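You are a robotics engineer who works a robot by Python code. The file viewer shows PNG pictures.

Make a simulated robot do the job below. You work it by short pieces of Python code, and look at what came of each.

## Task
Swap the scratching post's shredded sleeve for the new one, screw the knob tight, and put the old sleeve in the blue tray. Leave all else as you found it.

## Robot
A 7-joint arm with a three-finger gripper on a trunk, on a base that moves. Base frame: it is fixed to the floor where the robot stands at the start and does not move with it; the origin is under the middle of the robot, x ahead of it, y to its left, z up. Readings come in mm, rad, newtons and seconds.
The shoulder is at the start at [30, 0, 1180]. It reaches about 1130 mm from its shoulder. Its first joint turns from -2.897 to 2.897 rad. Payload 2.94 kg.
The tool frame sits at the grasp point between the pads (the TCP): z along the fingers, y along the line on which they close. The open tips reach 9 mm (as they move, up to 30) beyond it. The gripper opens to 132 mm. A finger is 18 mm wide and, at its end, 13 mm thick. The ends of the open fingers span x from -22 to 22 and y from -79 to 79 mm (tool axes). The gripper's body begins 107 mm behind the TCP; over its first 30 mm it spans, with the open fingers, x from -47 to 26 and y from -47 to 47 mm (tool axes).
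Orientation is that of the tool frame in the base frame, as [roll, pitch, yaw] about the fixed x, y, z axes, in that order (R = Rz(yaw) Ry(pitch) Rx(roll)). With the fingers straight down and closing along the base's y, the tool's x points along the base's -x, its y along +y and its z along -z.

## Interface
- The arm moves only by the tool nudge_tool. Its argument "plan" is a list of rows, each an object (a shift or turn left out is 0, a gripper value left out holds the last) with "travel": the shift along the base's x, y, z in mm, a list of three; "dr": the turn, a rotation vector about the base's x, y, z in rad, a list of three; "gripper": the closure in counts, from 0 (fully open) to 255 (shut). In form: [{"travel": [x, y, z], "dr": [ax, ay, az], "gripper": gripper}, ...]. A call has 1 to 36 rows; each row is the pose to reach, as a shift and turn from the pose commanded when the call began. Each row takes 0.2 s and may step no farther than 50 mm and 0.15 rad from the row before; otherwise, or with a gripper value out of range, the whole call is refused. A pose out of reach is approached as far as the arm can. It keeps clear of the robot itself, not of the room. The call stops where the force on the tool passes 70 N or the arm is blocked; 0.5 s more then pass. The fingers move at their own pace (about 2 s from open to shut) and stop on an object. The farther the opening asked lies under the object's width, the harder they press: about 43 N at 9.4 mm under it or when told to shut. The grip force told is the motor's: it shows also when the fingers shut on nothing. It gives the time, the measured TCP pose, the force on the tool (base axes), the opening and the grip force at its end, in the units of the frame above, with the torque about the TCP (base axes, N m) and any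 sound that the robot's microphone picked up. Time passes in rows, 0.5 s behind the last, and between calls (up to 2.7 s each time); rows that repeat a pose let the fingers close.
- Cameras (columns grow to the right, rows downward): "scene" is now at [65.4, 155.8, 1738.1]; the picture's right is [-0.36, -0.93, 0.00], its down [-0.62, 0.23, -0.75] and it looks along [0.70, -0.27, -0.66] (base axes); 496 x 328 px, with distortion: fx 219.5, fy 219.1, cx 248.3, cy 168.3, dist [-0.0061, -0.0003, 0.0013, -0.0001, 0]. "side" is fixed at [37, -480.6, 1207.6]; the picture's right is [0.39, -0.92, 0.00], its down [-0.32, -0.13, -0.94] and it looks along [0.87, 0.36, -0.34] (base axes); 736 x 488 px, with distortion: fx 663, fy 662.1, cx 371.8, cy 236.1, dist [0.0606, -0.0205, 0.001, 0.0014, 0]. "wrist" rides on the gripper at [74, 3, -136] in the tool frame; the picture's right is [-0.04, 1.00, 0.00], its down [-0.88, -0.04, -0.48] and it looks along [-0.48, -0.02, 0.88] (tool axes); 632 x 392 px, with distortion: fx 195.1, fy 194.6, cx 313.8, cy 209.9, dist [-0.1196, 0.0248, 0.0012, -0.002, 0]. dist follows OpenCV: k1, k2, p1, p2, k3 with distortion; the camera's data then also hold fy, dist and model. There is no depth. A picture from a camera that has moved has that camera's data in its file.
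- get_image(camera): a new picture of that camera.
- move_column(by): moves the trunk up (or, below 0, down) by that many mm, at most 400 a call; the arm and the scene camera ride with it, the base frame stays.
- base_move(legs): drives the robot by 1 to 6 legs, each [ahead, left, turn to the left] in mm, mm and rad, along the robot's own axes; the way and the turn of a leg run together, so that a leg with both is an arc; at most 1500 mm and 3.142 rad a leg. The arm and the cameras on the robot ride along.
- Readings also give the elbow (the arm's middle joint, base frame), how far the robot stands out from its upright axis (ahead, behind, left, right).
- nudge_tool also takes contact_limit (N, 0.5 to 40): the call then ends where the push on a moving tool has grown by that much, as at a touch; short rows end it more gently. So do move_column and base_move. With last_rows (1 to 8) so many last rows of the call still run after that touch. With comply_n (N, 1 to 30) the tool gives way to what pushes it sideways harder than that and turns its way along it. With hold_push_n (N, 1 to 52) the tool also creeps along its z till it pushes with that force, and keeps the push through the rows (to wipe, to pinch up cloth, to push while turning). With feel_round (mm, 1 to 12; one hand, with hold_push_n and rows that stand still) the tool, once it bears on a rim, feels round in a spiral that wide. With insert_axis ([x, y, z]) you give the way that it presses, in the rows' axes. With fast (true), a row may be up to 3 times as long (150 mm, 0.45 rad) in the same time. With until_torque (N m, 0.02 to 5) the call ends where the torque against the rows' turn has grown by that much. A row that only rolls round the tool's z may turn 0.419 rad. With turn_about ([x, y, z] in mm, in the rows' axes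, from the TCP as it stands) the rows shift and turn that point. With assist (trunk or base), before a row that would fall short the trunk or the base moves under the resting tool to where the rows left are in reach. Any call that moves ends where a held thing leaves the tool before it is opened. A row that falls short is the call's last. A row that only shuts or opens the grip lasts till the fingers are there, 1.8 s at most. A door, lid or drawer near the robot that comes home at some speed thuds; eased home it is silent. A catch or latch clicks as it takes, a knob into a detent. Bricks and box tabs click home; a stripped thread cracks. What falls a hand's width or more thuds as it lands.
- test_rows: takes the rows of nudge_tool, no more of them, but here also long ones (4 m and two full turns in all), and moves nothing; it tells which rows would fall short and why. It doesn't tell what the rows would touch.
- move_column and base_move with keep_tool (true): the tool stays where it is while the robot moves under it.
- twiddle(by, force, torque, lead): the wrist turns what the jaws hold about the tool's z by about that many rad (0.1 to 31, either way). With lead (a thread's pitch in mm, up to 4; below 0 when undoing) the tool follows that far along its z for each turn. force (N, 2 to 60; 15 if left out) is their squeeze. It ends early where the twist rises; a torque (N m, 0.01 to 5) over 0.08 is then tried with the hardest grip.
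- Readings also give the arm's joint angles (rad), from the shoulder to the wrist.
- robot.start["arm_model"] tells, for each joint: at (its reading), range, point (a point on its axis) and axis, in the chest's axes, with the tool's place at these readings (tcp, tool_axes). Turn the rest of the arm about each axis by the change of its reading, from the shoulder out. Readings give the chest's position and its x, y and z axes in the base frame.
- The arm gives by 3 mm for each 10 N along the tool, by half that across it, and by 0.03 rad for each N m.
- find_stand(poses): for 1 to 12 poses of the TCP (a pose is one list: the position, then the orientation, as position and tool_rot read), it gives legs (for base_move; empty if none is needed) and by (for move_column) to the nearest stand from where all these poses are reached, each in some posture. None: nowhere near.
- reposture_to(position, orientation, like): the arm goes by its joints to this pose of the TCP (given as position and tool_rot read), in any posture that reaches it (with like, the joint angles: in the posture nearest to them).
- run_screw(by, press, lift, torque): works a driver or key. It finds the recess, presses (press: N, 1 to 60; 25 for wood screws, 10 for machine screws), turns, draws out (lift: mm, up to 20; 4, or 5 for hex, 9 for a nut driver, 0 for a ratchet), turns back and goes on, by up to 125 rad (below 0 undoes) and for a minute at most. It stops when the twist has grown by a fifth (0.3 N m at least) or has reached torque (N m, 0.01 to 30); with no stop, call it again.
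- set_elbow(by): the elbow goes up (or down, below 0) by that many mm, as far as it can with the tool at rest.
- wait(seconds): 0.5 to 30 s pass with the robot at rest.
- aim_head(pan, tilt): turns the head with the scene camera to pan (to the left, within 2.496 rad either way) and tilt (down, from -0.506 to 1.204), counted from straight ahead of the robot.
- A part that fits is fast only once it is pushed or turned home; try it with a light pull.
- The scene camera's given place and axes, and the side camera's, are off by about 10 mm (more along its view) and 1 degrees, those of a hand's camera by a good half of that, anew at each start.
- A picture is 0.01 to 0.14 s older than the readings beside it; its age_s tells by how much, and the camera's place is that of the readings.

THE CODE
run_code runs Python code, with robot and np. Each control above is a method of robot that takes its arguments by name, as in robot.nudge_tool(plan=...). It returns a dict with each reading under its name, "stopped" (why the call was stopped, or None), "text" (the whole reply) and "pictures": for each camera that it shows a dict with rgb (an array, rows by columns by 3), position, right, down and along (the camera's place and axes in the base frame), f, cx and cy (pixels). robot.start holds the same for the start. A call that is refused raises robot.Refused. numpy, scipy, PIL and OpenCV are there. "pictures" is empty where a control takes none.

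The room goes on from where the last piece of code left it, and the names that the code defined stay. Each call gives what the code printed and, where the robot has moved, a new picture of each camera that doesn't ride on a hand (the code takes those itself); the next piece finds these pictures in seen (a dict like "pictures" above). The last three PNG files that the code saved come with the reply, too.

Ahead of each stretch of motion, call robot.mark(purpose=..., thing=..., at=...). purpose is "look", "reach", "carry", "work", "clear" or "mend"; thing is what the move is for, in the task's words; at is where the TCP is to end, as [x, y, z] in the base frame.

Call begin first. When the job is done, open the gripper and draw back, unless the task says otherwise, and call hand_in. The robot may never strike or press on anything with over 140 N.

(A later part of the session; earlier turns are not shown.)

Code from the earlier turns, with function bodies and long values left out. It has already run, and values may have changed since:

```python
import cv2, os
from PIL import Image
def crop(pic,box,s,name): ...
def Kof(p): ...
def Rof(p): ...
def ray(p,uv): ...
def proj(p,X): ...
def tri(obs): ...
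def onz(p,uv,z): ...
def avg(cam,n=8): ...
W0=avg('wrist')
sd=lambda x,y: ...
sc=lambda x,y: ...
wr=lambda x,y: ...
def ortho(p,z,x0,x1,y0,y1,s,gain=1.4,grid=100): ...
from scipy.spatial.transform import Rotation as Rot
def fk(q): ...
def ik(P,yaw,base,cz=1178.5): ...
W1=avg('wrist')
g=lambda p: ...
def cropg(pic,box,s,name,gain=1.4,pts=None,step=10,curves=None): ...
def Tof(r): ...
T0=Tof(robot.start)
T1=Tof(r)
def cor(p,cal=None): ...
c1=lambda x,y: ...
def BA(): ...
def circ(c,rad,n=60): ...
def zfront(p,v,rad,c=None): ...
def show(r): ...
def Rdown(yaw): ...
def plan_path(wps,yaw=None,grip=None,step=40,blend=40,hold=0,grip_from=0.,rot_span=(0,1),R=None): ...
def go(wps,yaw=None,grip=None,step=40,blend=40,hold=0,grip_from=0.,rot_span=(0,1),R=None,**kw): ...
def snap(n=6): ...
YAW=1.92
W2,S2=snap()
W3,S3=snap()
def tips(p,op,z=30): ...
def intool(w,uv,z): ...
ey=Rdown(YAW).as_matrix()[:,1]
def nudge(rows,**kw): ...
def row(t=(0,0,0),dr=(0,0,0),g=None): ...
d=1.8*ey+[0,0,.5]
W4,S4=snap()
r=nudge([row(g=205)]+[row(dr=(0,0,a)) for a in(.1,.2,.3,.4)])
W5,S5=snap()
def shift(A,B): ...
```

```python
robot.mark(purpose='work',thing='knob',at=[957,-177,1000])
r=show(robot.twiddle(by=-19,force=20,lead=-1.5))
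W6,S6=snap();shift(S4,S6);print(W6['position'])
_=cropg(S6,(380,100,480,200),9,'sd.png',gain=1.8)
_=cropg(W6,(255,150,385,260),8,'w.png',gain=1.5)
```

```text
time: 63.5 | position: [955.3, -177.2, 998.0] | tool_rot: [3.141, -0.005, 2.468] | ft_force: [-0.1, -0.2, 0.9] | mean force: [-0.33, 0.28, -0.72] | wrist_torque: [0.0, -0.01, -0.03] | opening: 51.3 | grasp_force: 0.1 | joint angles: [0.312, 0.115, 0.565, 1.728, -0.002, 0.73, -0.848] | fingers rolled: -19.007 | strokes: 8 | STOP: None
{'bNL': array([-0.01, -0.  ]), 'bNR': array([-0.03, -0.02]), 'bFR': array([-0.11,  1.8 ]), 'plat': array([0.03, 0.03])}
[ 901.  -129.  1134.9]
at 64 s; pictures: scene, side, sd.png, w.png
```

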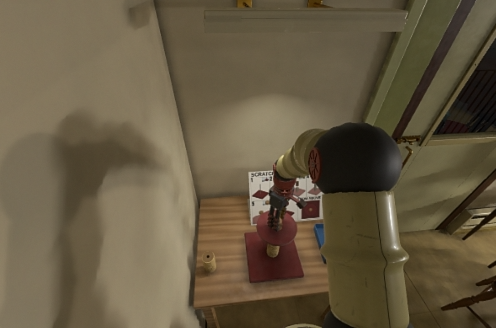

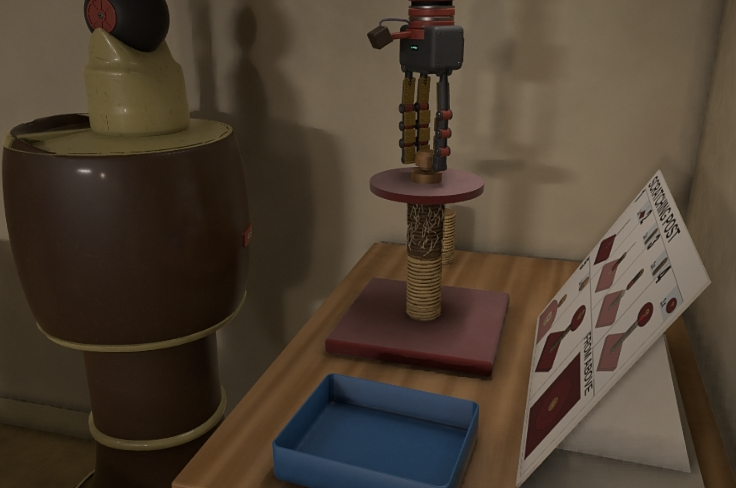

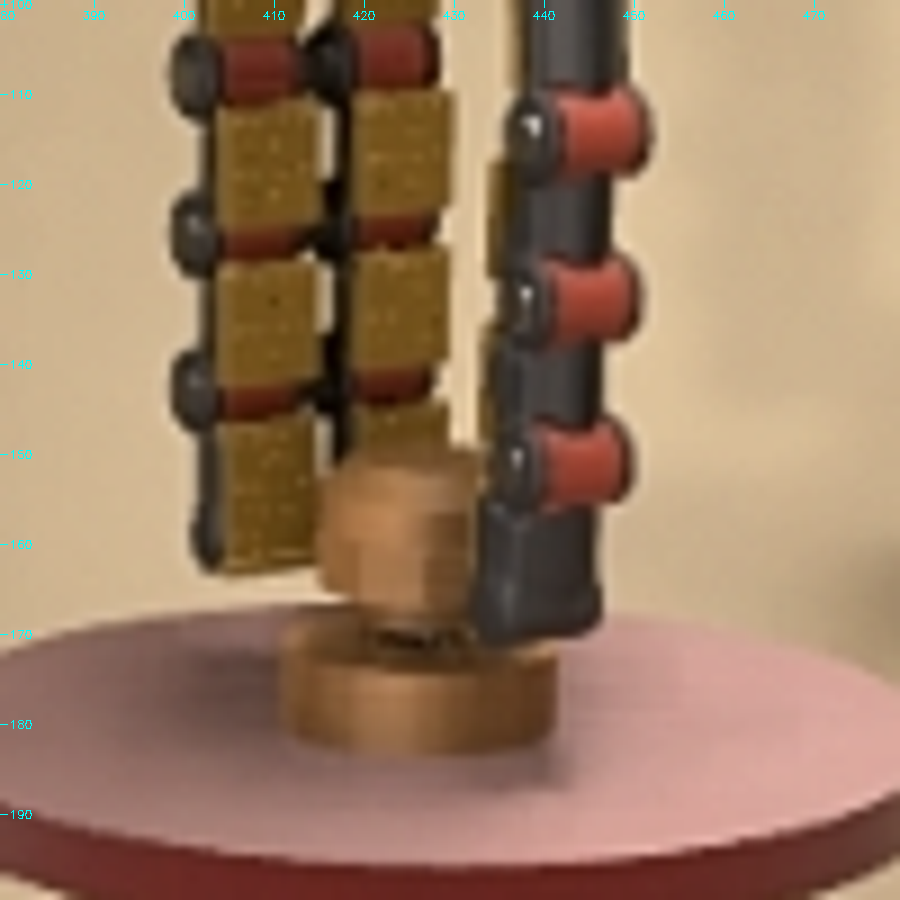

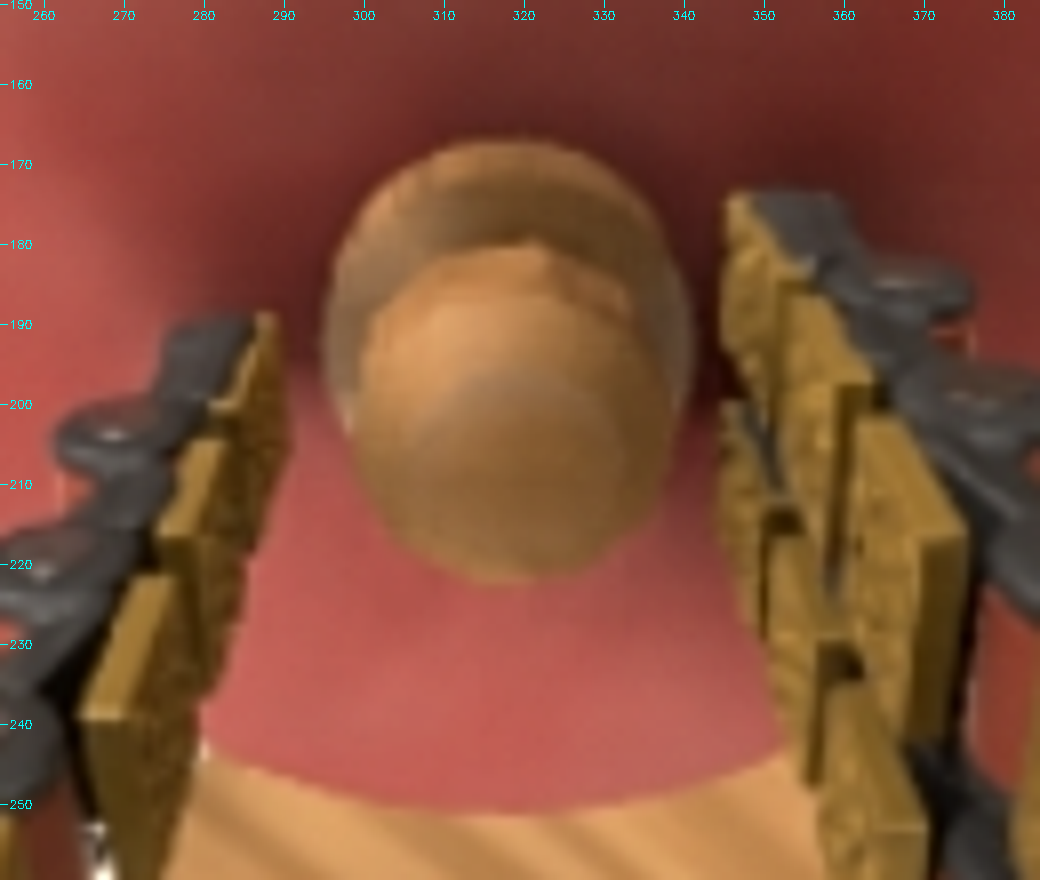

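```python
robot.mark(purpose='work',thing='knob',at=[957,-177,1004])
r=show(robot.twiddle(by=-31,force=20,lead=-1.25))
W7,S7=snap();shift(S4,S7);print(W7['position'])
_=cropg(S7,(380,100,480,200),9,'sd.png',gain=1.8)
_=cropg(W7,(255,150,385,260),8,'w.png',gain=1.5)
```

```text
time: 83.2 | position: [957.1, -176.6, 1004.1] | tool_rot: [3.137, -0.004, -2.067] | ft_force: [0.1, 1.1, -0.1] | wrist_torque: [-0.02, -0.02, 0.02] | opening: 34.4 | grasp_force: 43.4 | joint angles: [0.307, 0.103, 0.569, 1.73, -0.007, 0.737, -2.587] | fingers rolled: -8.029 | strokes: 4 | stopped: it has come off its thread and is still held | STOP: it has come off its thread and is still held
{'bNL': array([ 0.03, -0.05]), 'bNR': array([0.01, 0.03]), 'bFR': array([-0.02,  0.74]), 'plat': array([-0.02,  0.02])}
[ 920.7 -239.8 1140.7]
at 83 s; pictures: scene, side, sd.png, w.png
```

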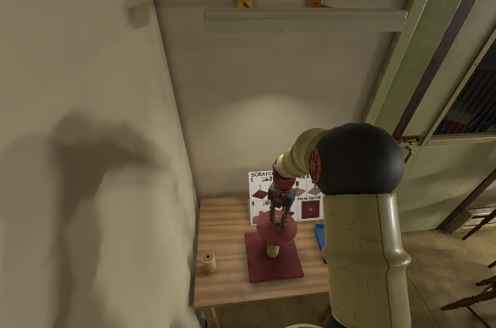

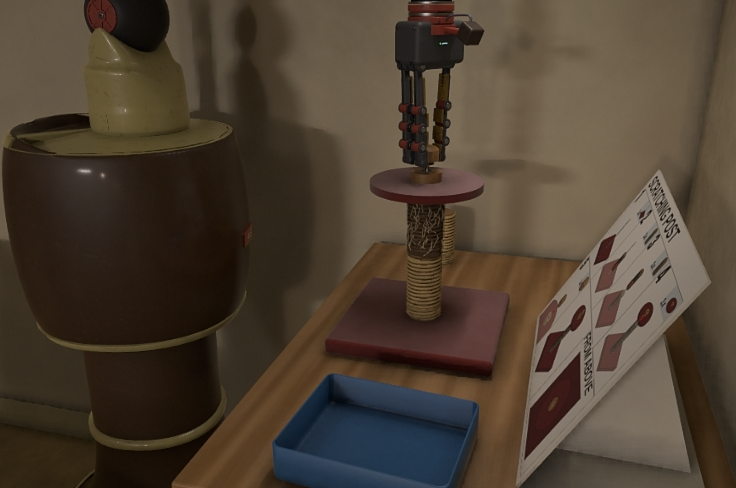

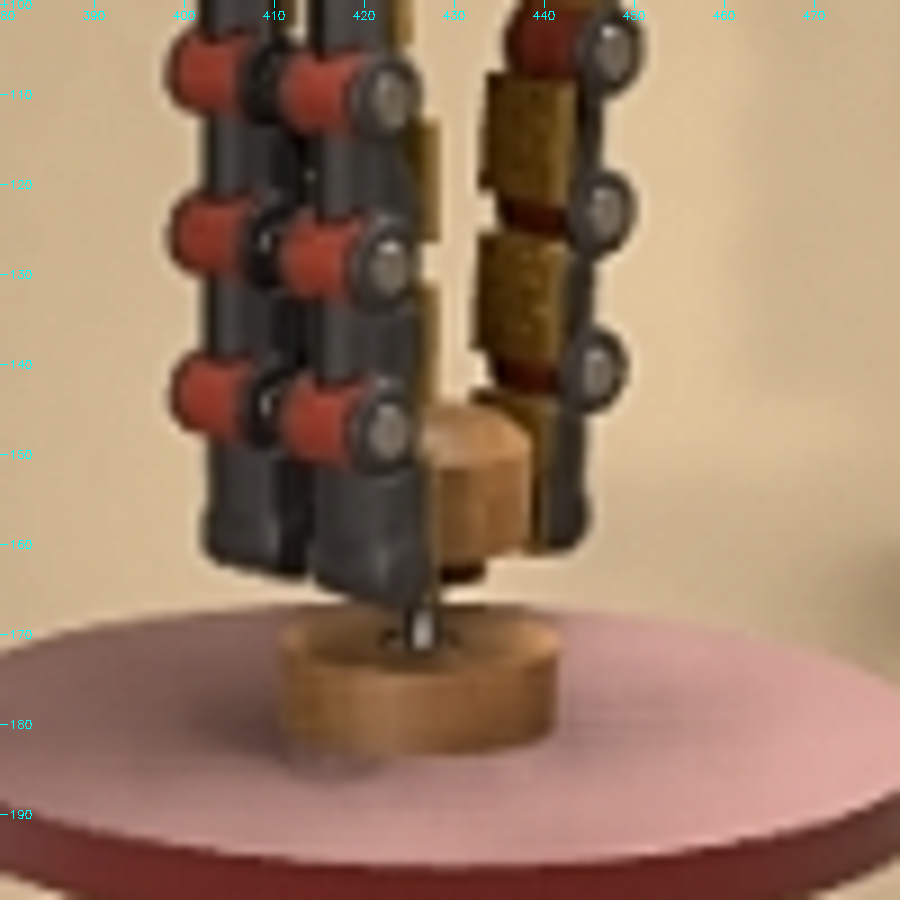

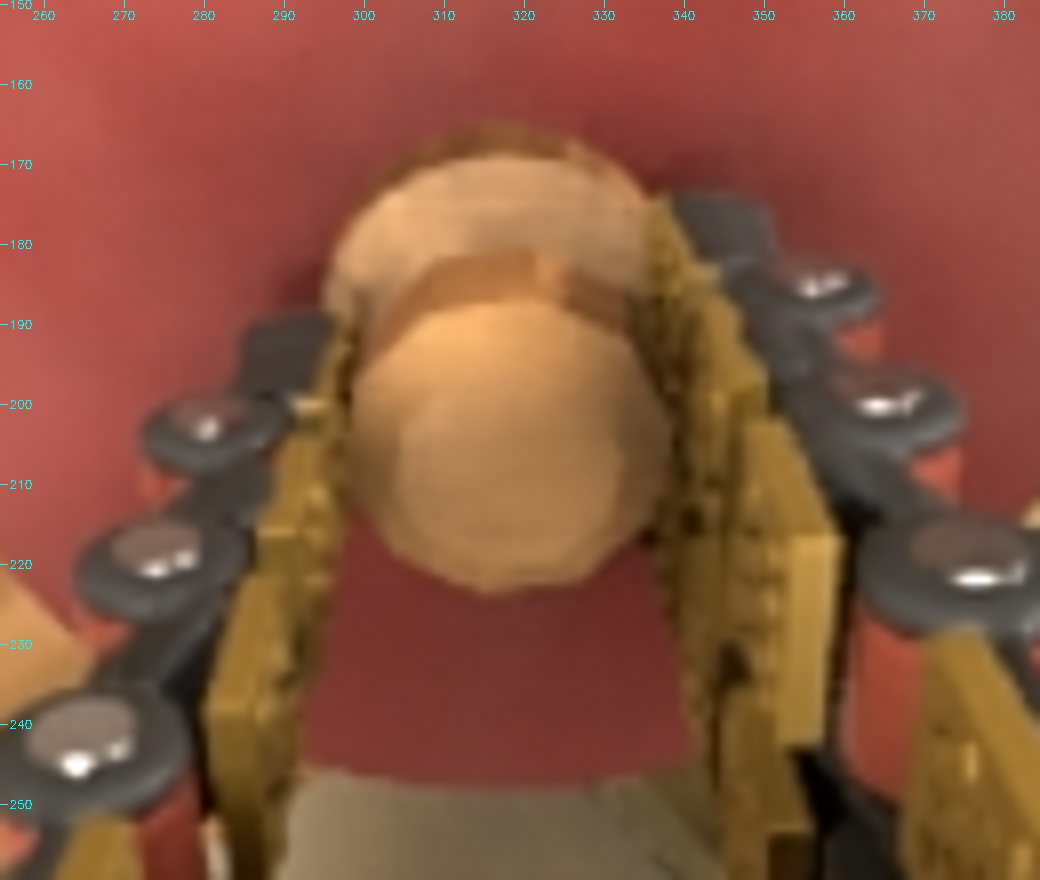

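```python
KN=np.array([768,-92.])
robot.mark(purpose='carry',thing='knob',at=[768,-92,732])
p=np.array(r['position'])
rows=plan_path([p+[0,0,55],[KN[0],KN[1],1050],[KN[0],KN[1],775]],yaw=1.75,step=42,blend=70,rot_span=(.06,.95))
print(len(rows),robot.test_rows(plan=rows)['text'])
print(np.array([p+x['travel'] for x in rows]).round(0).tolist())
```

```text
22 every row is in reach
[[957.0, -177.0, 1012.0], [957.0, -177.0, 1029.0], [946.0, -172.0, 1049.0], [925.0, -162.0, 1055.0], [902.0, -152.0, 1056.0], [879.0, -142.0, 1055.0], [857.0, -132.0, 1054.0], [834.0, -122.0, 1053.0], [812.0, -112.0, 1050.0], [791.0, -102.0, 1040.0], [776.0, -96.0, 1022.0], [769.0, -93.0, 998.0], [768.0, -92.0, 973.0], [768.0, -92.0, 949.0], [768.0, -92.0, 924.0], [768.0, -92.0, 899.0], [768.0, -92.0, 874.0], [768.0, -92.0, 849.0], [768.0, -92.0, 825.0], [768.0, -92.0, 800.0], [768.0, -92.0, 783.0], [768.0, -92.0, 775.0]]
at 83 s; pictures: scene, side
```

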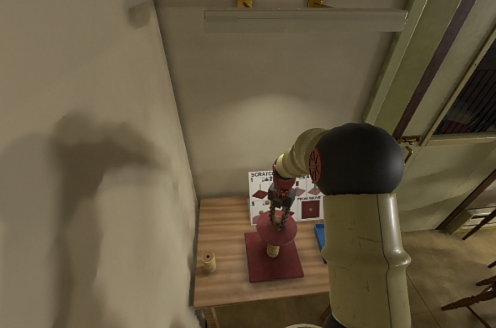

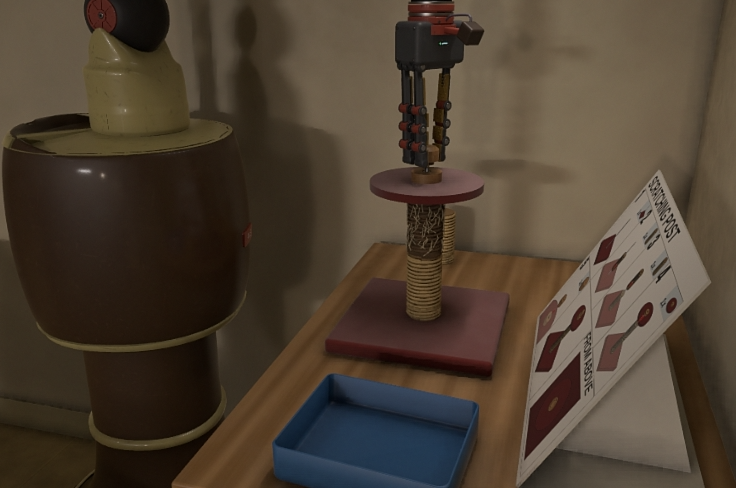

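```python
r=go([p+[0,0,80],[KN[0],KN[1],1050],[KN[0],KN[1],762]],yaw=YAW,step=42,blend=70,rot_span=(.05,.95))
W8,S8=snap();shift(S4,S8);print(W8['position'])
a=cropg(S8,(385,140,470,200),7,'sd.png',gain=1.8)
u,v=proj(cor(S8),[KN[0],KN[1],725])[0].astype(int)
b=cropg(S8,(u-42,v-40,u+43,v+40),7,'sd.png',gain=1.8,pts=proj(cor(S8),[KN[0],KN[1],698]))
Image.fromarray(np.vstack([a,b])).save('sd.png')
crop(W8,(0,0,632,392),2,'w.png')
```

```text
time: 87.8 | position: [766.5, -90.6, 761.5] | tool_rot: [-3.139, -0.002, 1.928] | ft_force: [-0.6, 0.8, -0.5] | wrist_torque: [0.03, 0.01, -0.01] | opening: 34.4 | grasp_force: 43.6 | joint angles: [0.73, 0.387, 0.84, 1.67, -0.005, 0.241, -0.721] | joints allow a turn about the tool's z of: [3.665, -2.269] | STOP: None
{'bNL': array([12.24, -0.87]), 'bNR': array([-0.02,  0.02]), 'bFR': array([0.01, 0.21]), 'plat': array([-1.11,  0.16])}
[743.9 -21.2 897. ]
at 88 s; pictures: scene, side, sd.png, w.png
```

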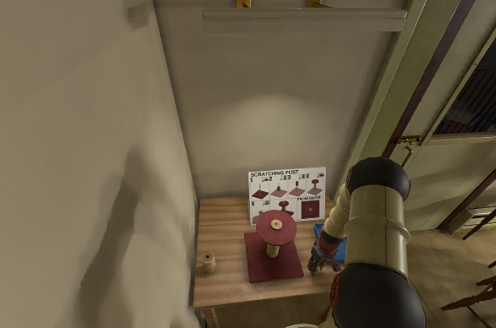

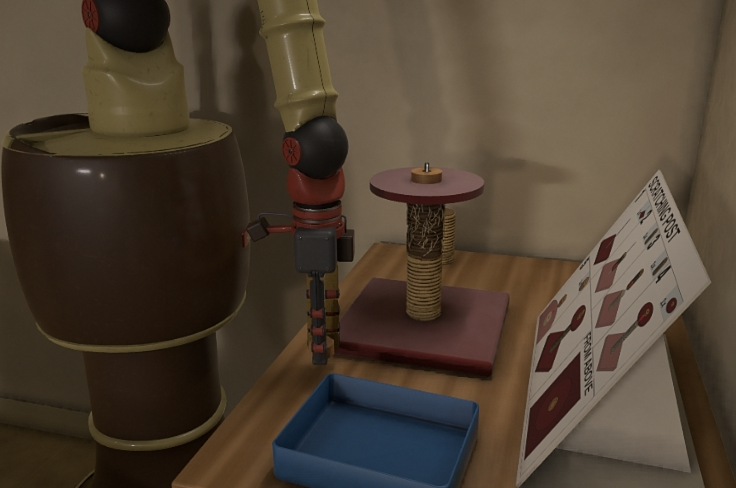

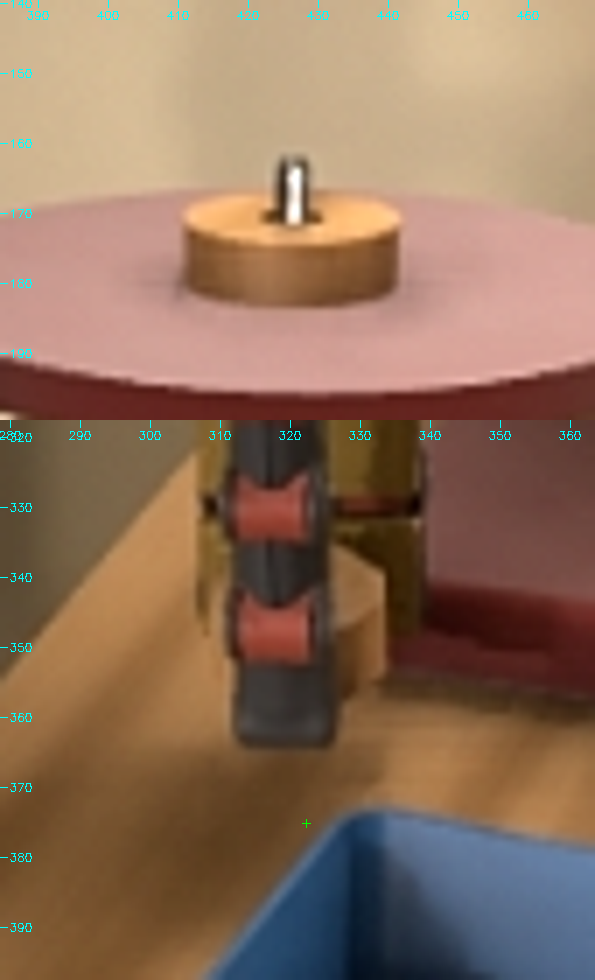

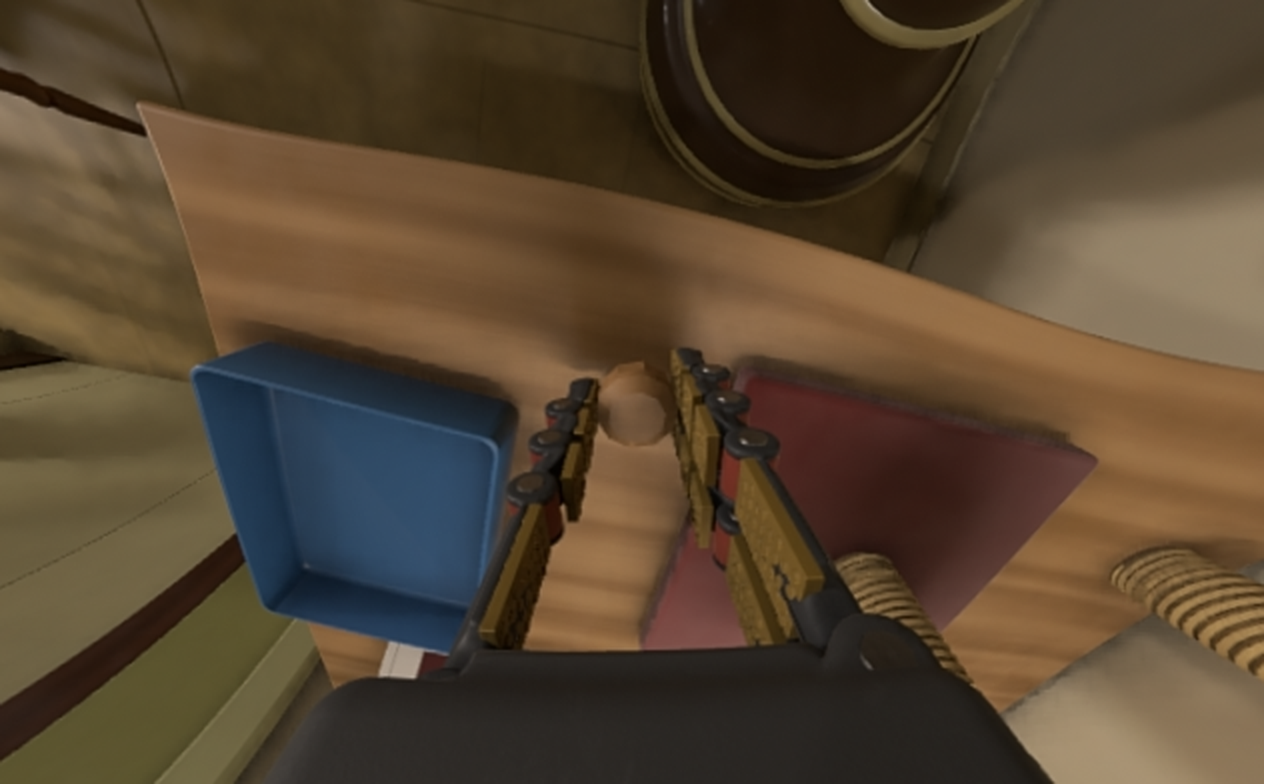

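```python
rows=[row((0,0,-z)) for z in [5,10,15,20,23,25,27,28.5,30,31.5,33,34.5,36]]
r=nudge(rows,contact_limit=3)
W9,S9=snap();print(W9['position'])
b=cropg(S9,(u-42,v-30,u+43,v+50),9,'sd.png',gain=1.8)
```

```text
time: 90.7 | position: [766.4, -92.2, 732.1] | tool_rot: [-3.139, -0.002, 1.928] | ft_force: [-0.6, 0.6, 0.0] | wrist_torque: [0.02, -0.01, -0.04] | opening: 34.4 | grasp_force: 42.9 | joint angles: [0.73, 0.456, 0.857, 1.623, -0.007, 0.204, -0.719] | joints allow a turn about the tool's z of: [3.665, -2.269] | stopped in row 12: the force on the tool changed by as much as was asked; the commanded pose now lies on the row's line, as far along as the tool got | STOP: stopped in row 12: the force on the tool changed by as much as was asked; the commanded pose now lies on the row's line, as far along as the tool got
[744.2 -22.6 866.6]
at 91 s; pictures: scene, side, sd.png
```

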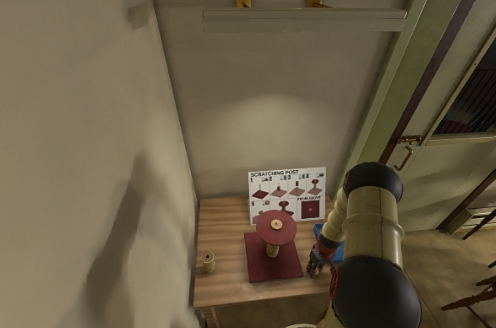

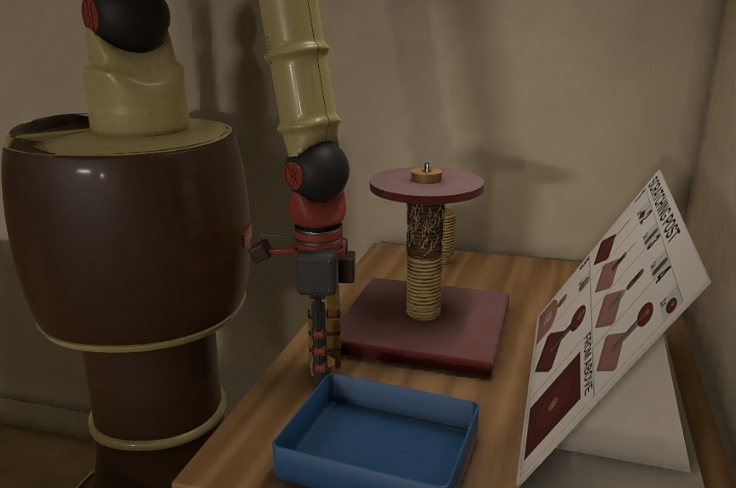

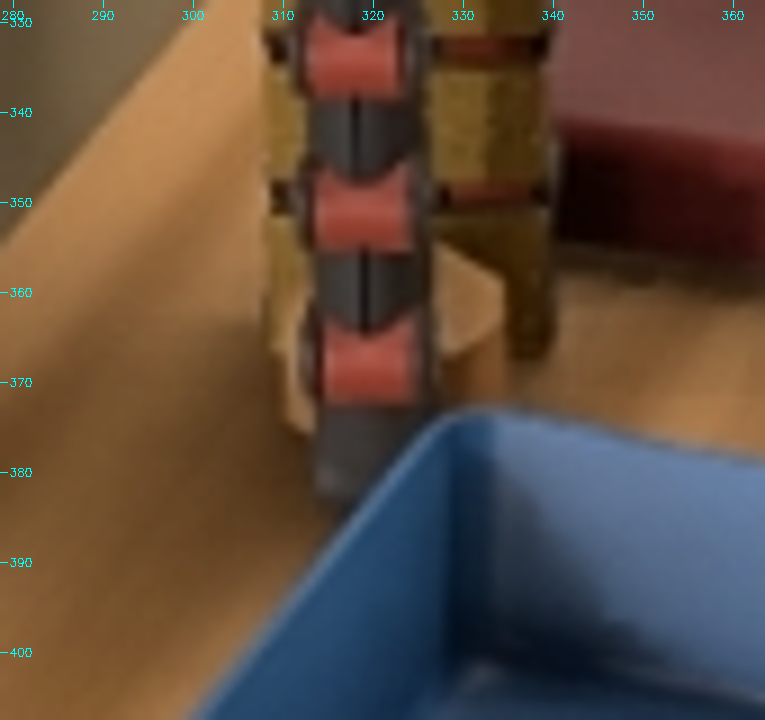

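```python
ALLW=[W0,W1,W2,W3,W4,W5,W6,W7,W8,W9]
def mount():
    t=np.mean([w['T'][1].T@(w['position']-w['T'][0]) for w in ALLW],0)
    R=Rot.from_matrix([w['T'][1].T@Rof(w).T for w in ALLW]).mean().as_matrix();return t,R
def tcp_cam(w):
    t,Rm=mount();R=Rot.from_matrix(Rof(w).T@Rm.T).as_matrix();return w['position']-R@t,R
for w in ALLW:
    p_,R_=tcp_cam(w);print(p_.round(1),w['T'][0],Rot.from_matrix(R_).as_euler('xyz').round(4),Rot.from_matrix(w['T'][1]).as_euler('xyz').round(4))
KNOBPOS=(tcp_cam(W9)[0]+W9['T'][0])/2
robot.mark(purpose='clear',thing='knob',at=[767,-92,800])
r=nudge([row(g=150)])
W10,S10=snap(3)
robot.mark(purpose='reach',thing="scratching post's platform",at=[956.5,-177,981])
r=go([[767,-92,1050],[956.5,-177,1060],[956.5,-177,1000]],yaw=YAW,grip=132,grip_from=.15,step=45,blend=70)
W11,S11=snap();ALLW+=[W11];print(tcp_cam(W11)[0]);shift(S4,S11)
_=cropg(S11,(380,110,480,210),9,'sd.png',gain=1.8)
_=cropg(W11,(255,140,385,250),8,'w.png',gain=1.3)
```

```text
[ 477.7 -142.7 1045.3] [ 477.9 -142.4 1045.9] [ 3.1411 -0.0006  3.1405] [ 3.14  -0.002 -3.141]
[ 955.8 -137.9 1046.7] [ 955.1 -137.3 1046.2] [-3.1402 -0.0008  1.9321] [3.141 0.001 1.931]
[ 956.9 -176.7 1025.7] [ 959.1 -177.5 1025.9] [-3.1413 -0.0041  1.9235] [-3.14  -0.004  1.925]
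[ 955.1 -177.2  995.3] [ 955.8 -176.6  995.5] [-3.1395  0.0037  1.9171] [-3.139  0.003  1.916]
[ 957.6 -176.5  995.6] [ 956.2 -177.4  995.3] [-3.139   0.0026  1.9153] [-3.139  0.003  1.915]
[ 956.4 -176.9  995. ] [ 956.2 -177.5  995.3] [3.1406 0.0023 2.3154] [3.138 0.002 2.314]
[ 956.2 -176.9  999.1] [ 955.3 -177.2  998. ] [ 3.1406 -0.0044  2.4675] [ 3.141 -0.005  2.468]
[ 957.7 -176.8 1004.9] [ 957.1 -176.6 1004.1] [ 3.1375 -0.004  -2.0667] [ 3.137 -0.004 -2.067]
[766.5 -91.1 761.4] [766.5 -90.6 761.5] [-3.141  -0.0014  1.9271] [-3.139 -0.002  1.928]
[766.8 -92.2 730.9] [766.4 -92.2 732.1] [-3.1411 -0.0034  1.9284] [-3.139 -0.002  1.928]
time: 91.6 | position: [766.9, -92.2, 732.5] | tool_rot: [-3.141, -0.003, 1.928] | ft_force: [0.4, -0.4, 0.2] | mean force: [0.07, -0.12, -0.46] | wrist_torque: [0.0, -0.01, 0.03] | opening: 54.3 | grasp_force: 0.1 | joint angles: [0.73, 0.454, 0.857, 1.623, -0.007, 0.206, -0.717] | joints allow a turn about the tool's z of: [3.665, -2.269] | STOP: None
time: 95.0 | position: [957.1, -176.0, 998.7] | tool_rot: [-3.141, -0.002, 1.921] | ft_force: [-0.6, -0.1, 0.2] | wrist_torque: [0.02, -0.01, 0.03] | opening: 63.3 | grasp_force: 0.0 | joint angles: [0.309, 0.106, 0.578, 1.726, 0.0, 0.73, -0.298] | joints allow a turn about the tool's z of: [3.142, -2.618] | STOP: None
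[ 956.53711622 -175.82205757  998.90576909]
{'bNL': array([ 0.8 , -0.55]), 'bNR': array([-0.02, -0.  ]), 'bFR': array([0.04, 0.22]), 'plat': array([ 0.01, -0.06])}
at 95 s; pictures: scene, side, sd.png, w.png
```

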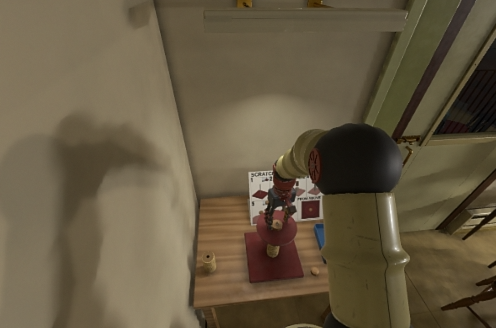

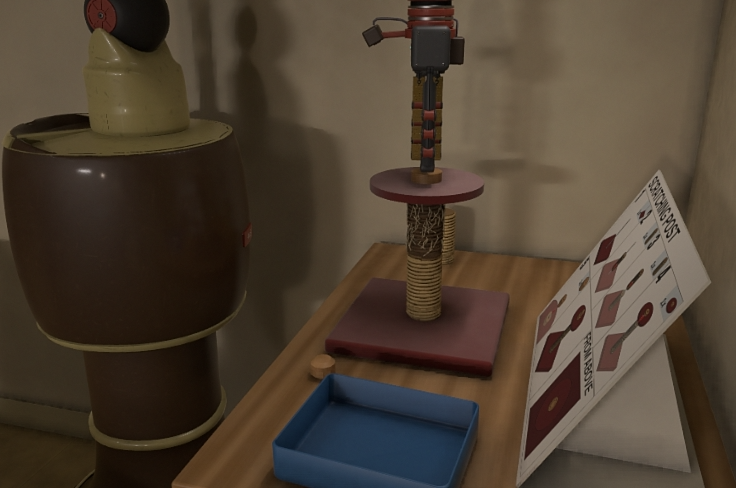

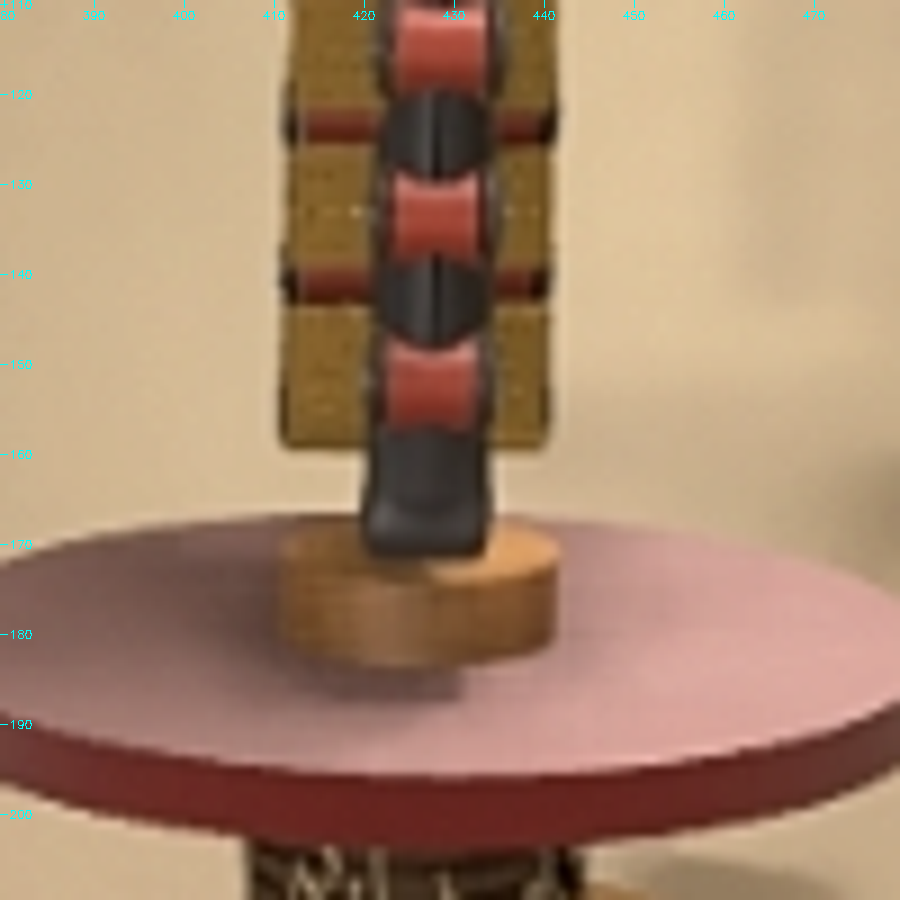

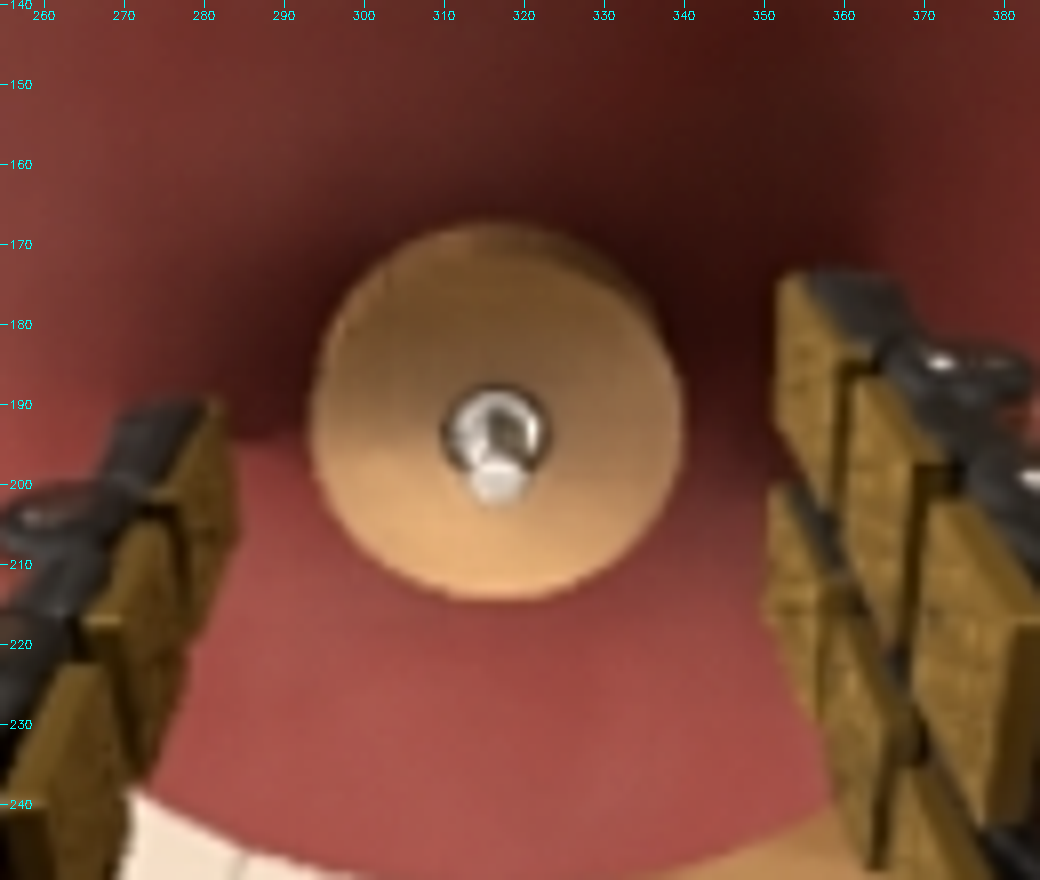

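```python
def est(w): return (tcp_cam(w)[0]+w['T'][0])/2
d=np.array([956.5,-176.8,980.3])-est(W11)
r=nudge([row(d*.4),row(d*.8),row(d),row(d,g=185)])
W12,S12=snap();ALLW+=[W12];print(est(W12));shift(S11,S12)
_=cropg(S12,(380,110,480,210),9,'sd.png',gain=1.8)
_=cropg(W12,(255,140,385,250),8,'w.png',gain=1.3)
```

```text
time: 97.0 | position: [957.9, -177.9, 980.0] | tool_rot: [-3.141, -0.002, 1.921] | ft_force: [0.6, 0.7, 0.2] | wrist_torque: [-0.01, -0.01, 0.02] | opening: 44.2 | grasp_force: 32.2 | joint angles: [0.311, 0.131, 0.595, 1.719, 0.002, 0.696, -0.3] | joints allow a turn about the tool's z of: [3.142, -2.618] | STOP: None
[ 958.02376466 -177.47865553  979.80402375]
{'bNL': array([-0.01,  0.02]), 'bNR': array([ 0.02, -0.  ]), 'bFR': array([-0.11,  0.65]), 'plat': array([0.23, 0.06])}
at 97 s; pictures: scene, side, sd.png, w.png
```

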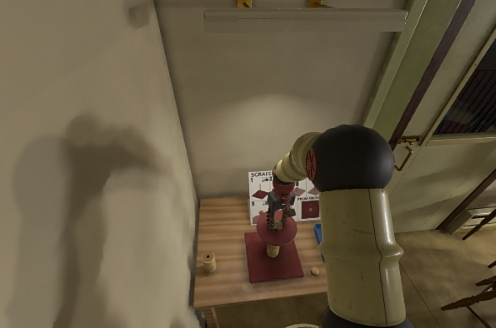

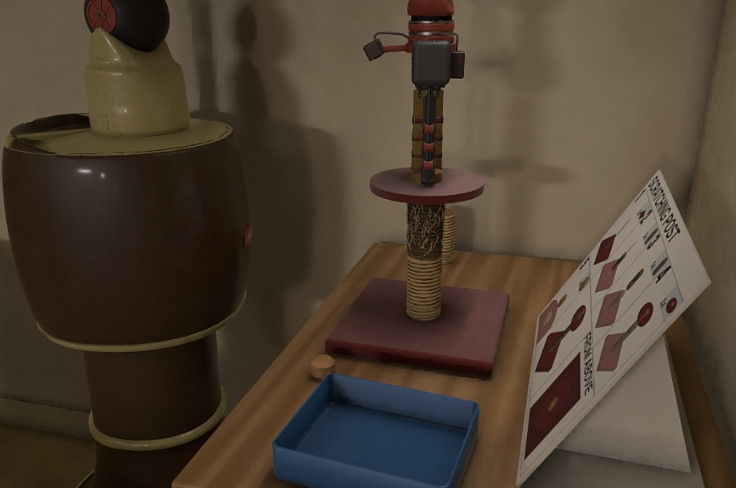

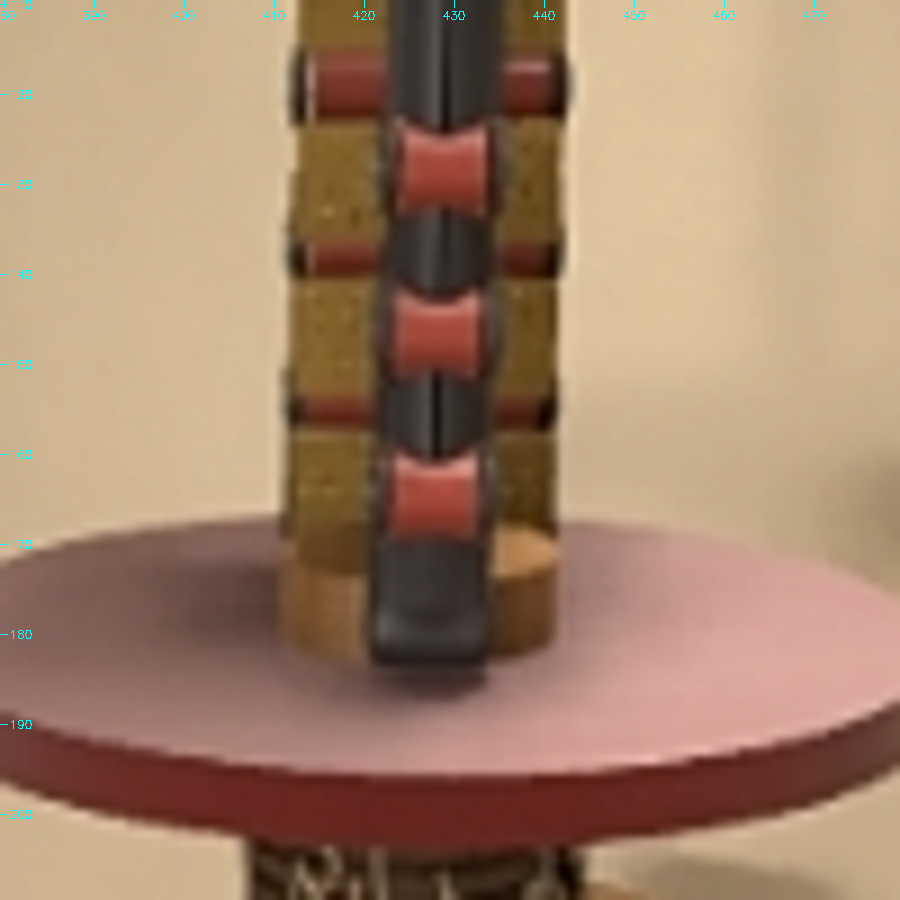

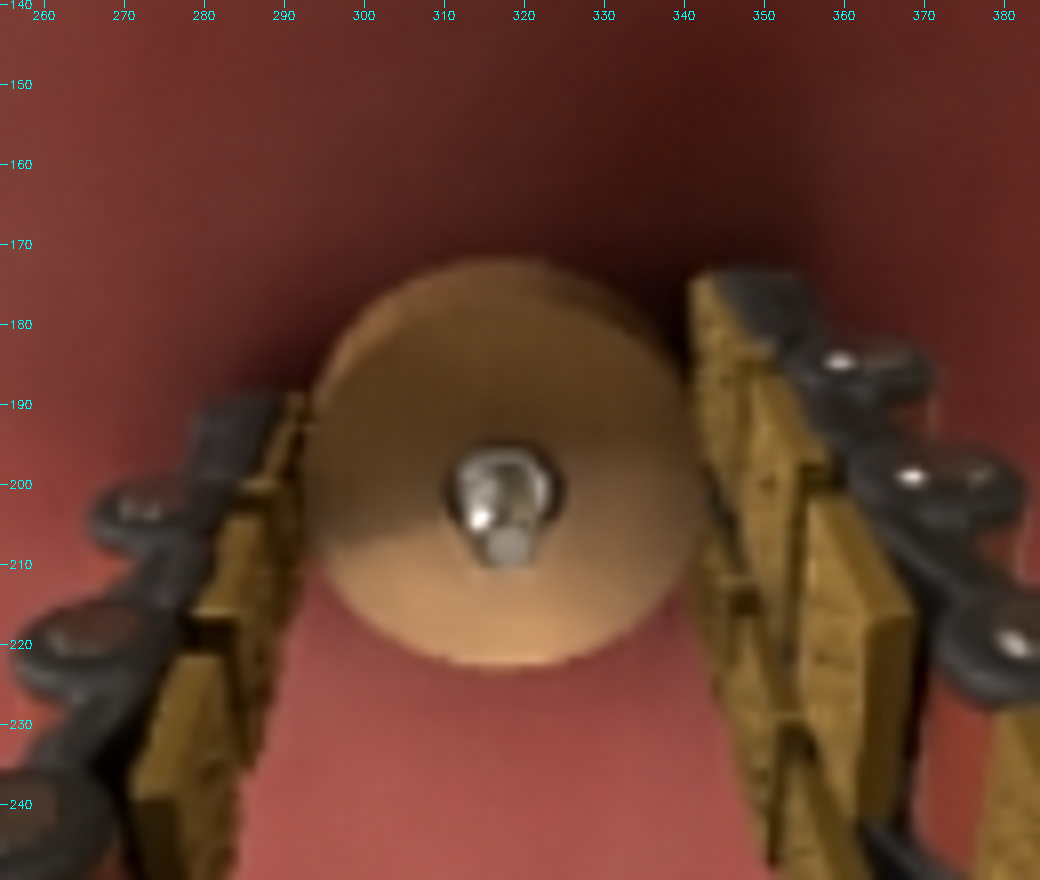

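```python
robot.mark(purpose='carry',thing="scratching post's platform",at=[1210,-310,744])
r=nudge([row((0,0,z)) for z in [3,8,13,18,23,28,33,38,43,48]],contact_limit=9)
W13,S13=snap();ALLW+=[W13];print(est(W13));shift(S11,S13)
_=cropg(S13,(360,110,500,220),7,'sd.png',gain=1.8)
_=cropg(W13,(205,60,435,280),4.5,'w.png',gain=1.3)
```

```text
time: 99.5 | position: [957.8, -176.9, 1029.3] | tool_rot: [-3.141, -0.002, 1.921] | ft_force: [-0.3, 0.3, -2.3] | wrist_torque: [0.01, 0.02, -0.01] | opening: 44.2 | grasp_force: 33.3 | joint angles: [0.311, 0.077, 0.546, 1.723, 0.002, 0.794, -0.3] | joints allow a turn about the tool's z of: [3.142, -2.618] | STOP: None
[ 957.66048643 -176.87036306 1029.51885116]
{'bNL': array([ 0.15, -0.03]), 'bNR': array([0.01, 0.02]), 'bFR': array([-0.15,  1.91]), 'plat': None}
at 100 s; pictures: scene, side, sd.png, w.png
```

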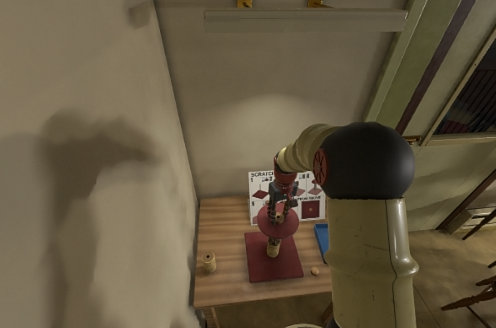

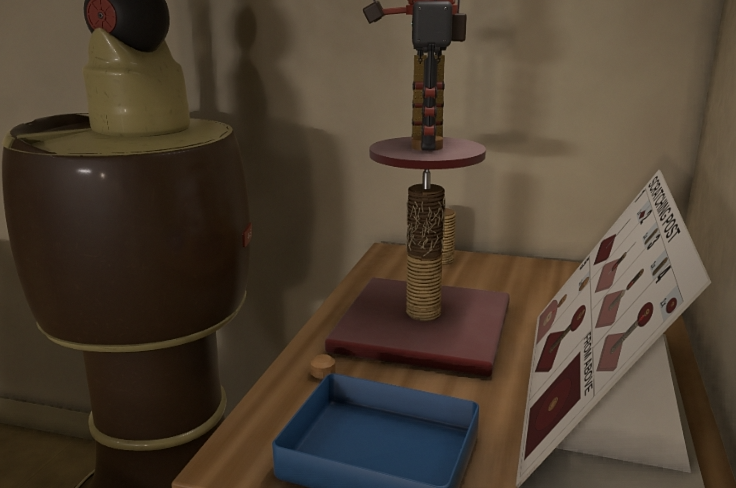

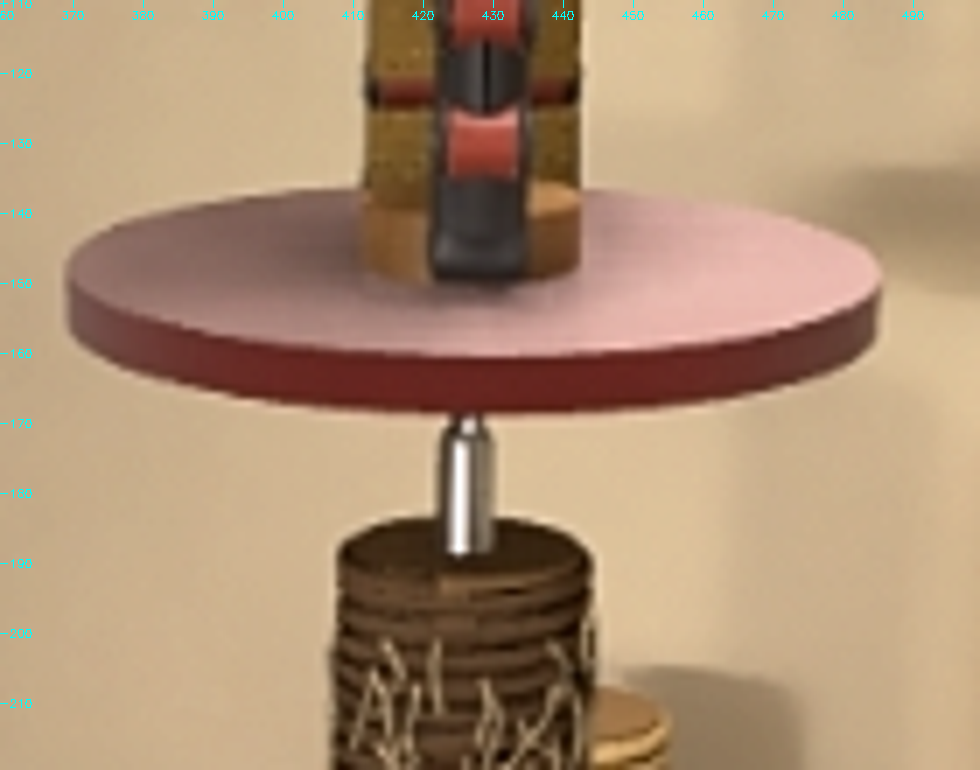

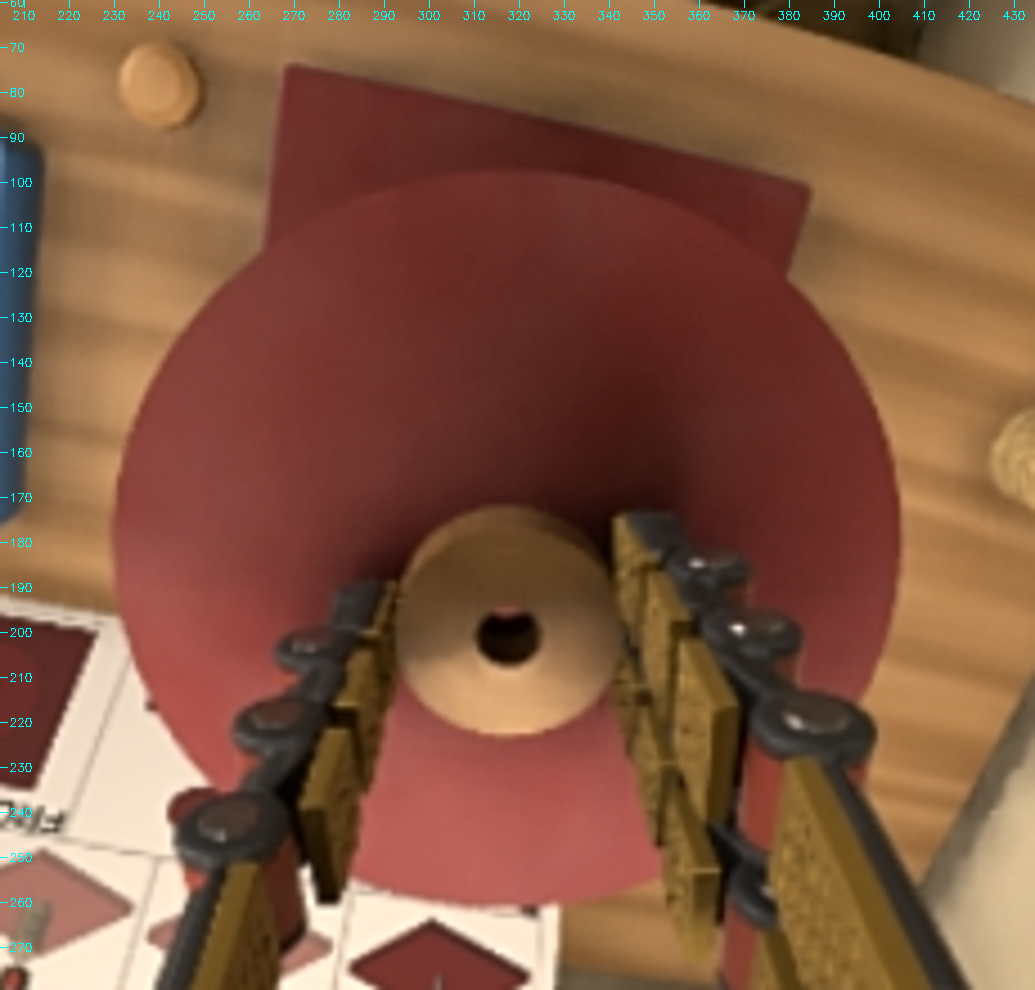

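```python
p=np.array(r['position'])
r=go([p+[0,0,25],[1210,-310,1050],[1210,-310,760]],yaw=YAW,step=42,blend=60)
print(robot.get_image(camera='wrist')['pictures']['wrist']['position'])
if not r['stopped']:
    r=nudge([row((0,0,-z)) for z in [4,8,11,13,14.5,16,17.5,19,20.5,22,23.5]],contact_limit=4)
W14,S14=snap();ALLW+=[W14];print(est(W14))
crop(W14,(0,0,632,392),2,'w.png')
```

```text
time: 103.8 | position: [1209.0, -312.3, 758.9] | tool_rot: [-3.141, 0.0, 1.921] | ft_force: [0.0, 0.3, -1.6] | wrist_torque: [0.01, 0.03, 0.0] | opening: 44.2 | grasp_force: 33.2 | joint angles: [-0.047, 0.878, 0.499, 1.075, 0.0, 0.684, 0.059] | joints allow a turn about the tool's z of: [2.793, -2.967] | STOP: None
[1186.5 -241.8  893.2]
time: 106.0 | position: [1208.3, -310.1, 743.5] | tool_rot: [-3.141, 0.0, 1.919] | ft_force: [-0.2, -0.4, -1.1] | wrist_torque: [-0.14, -0.07, 0.02] | opening: 44.2 | grasp_force: 32.6 | joint angles: [-0.047, 0.904, 0.501, 1.061, 0.002, 0.668, 0.059] | joints allow a turn about the tool's z of: [2.793, -2.967] | stopped in row 8: the force on the tool changed by as much as was asked; the commanded pose now lies on the row's line, as far along as the tool got | STOP: stopped in row 8: the force on the tool changed by as much as was asked; the commanded pose now lies on the row's line, as far along as the tool got
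[1209.04655215 -309.59787499  743.84532328]
at 106 s; pictures: scene, side, w.png
```

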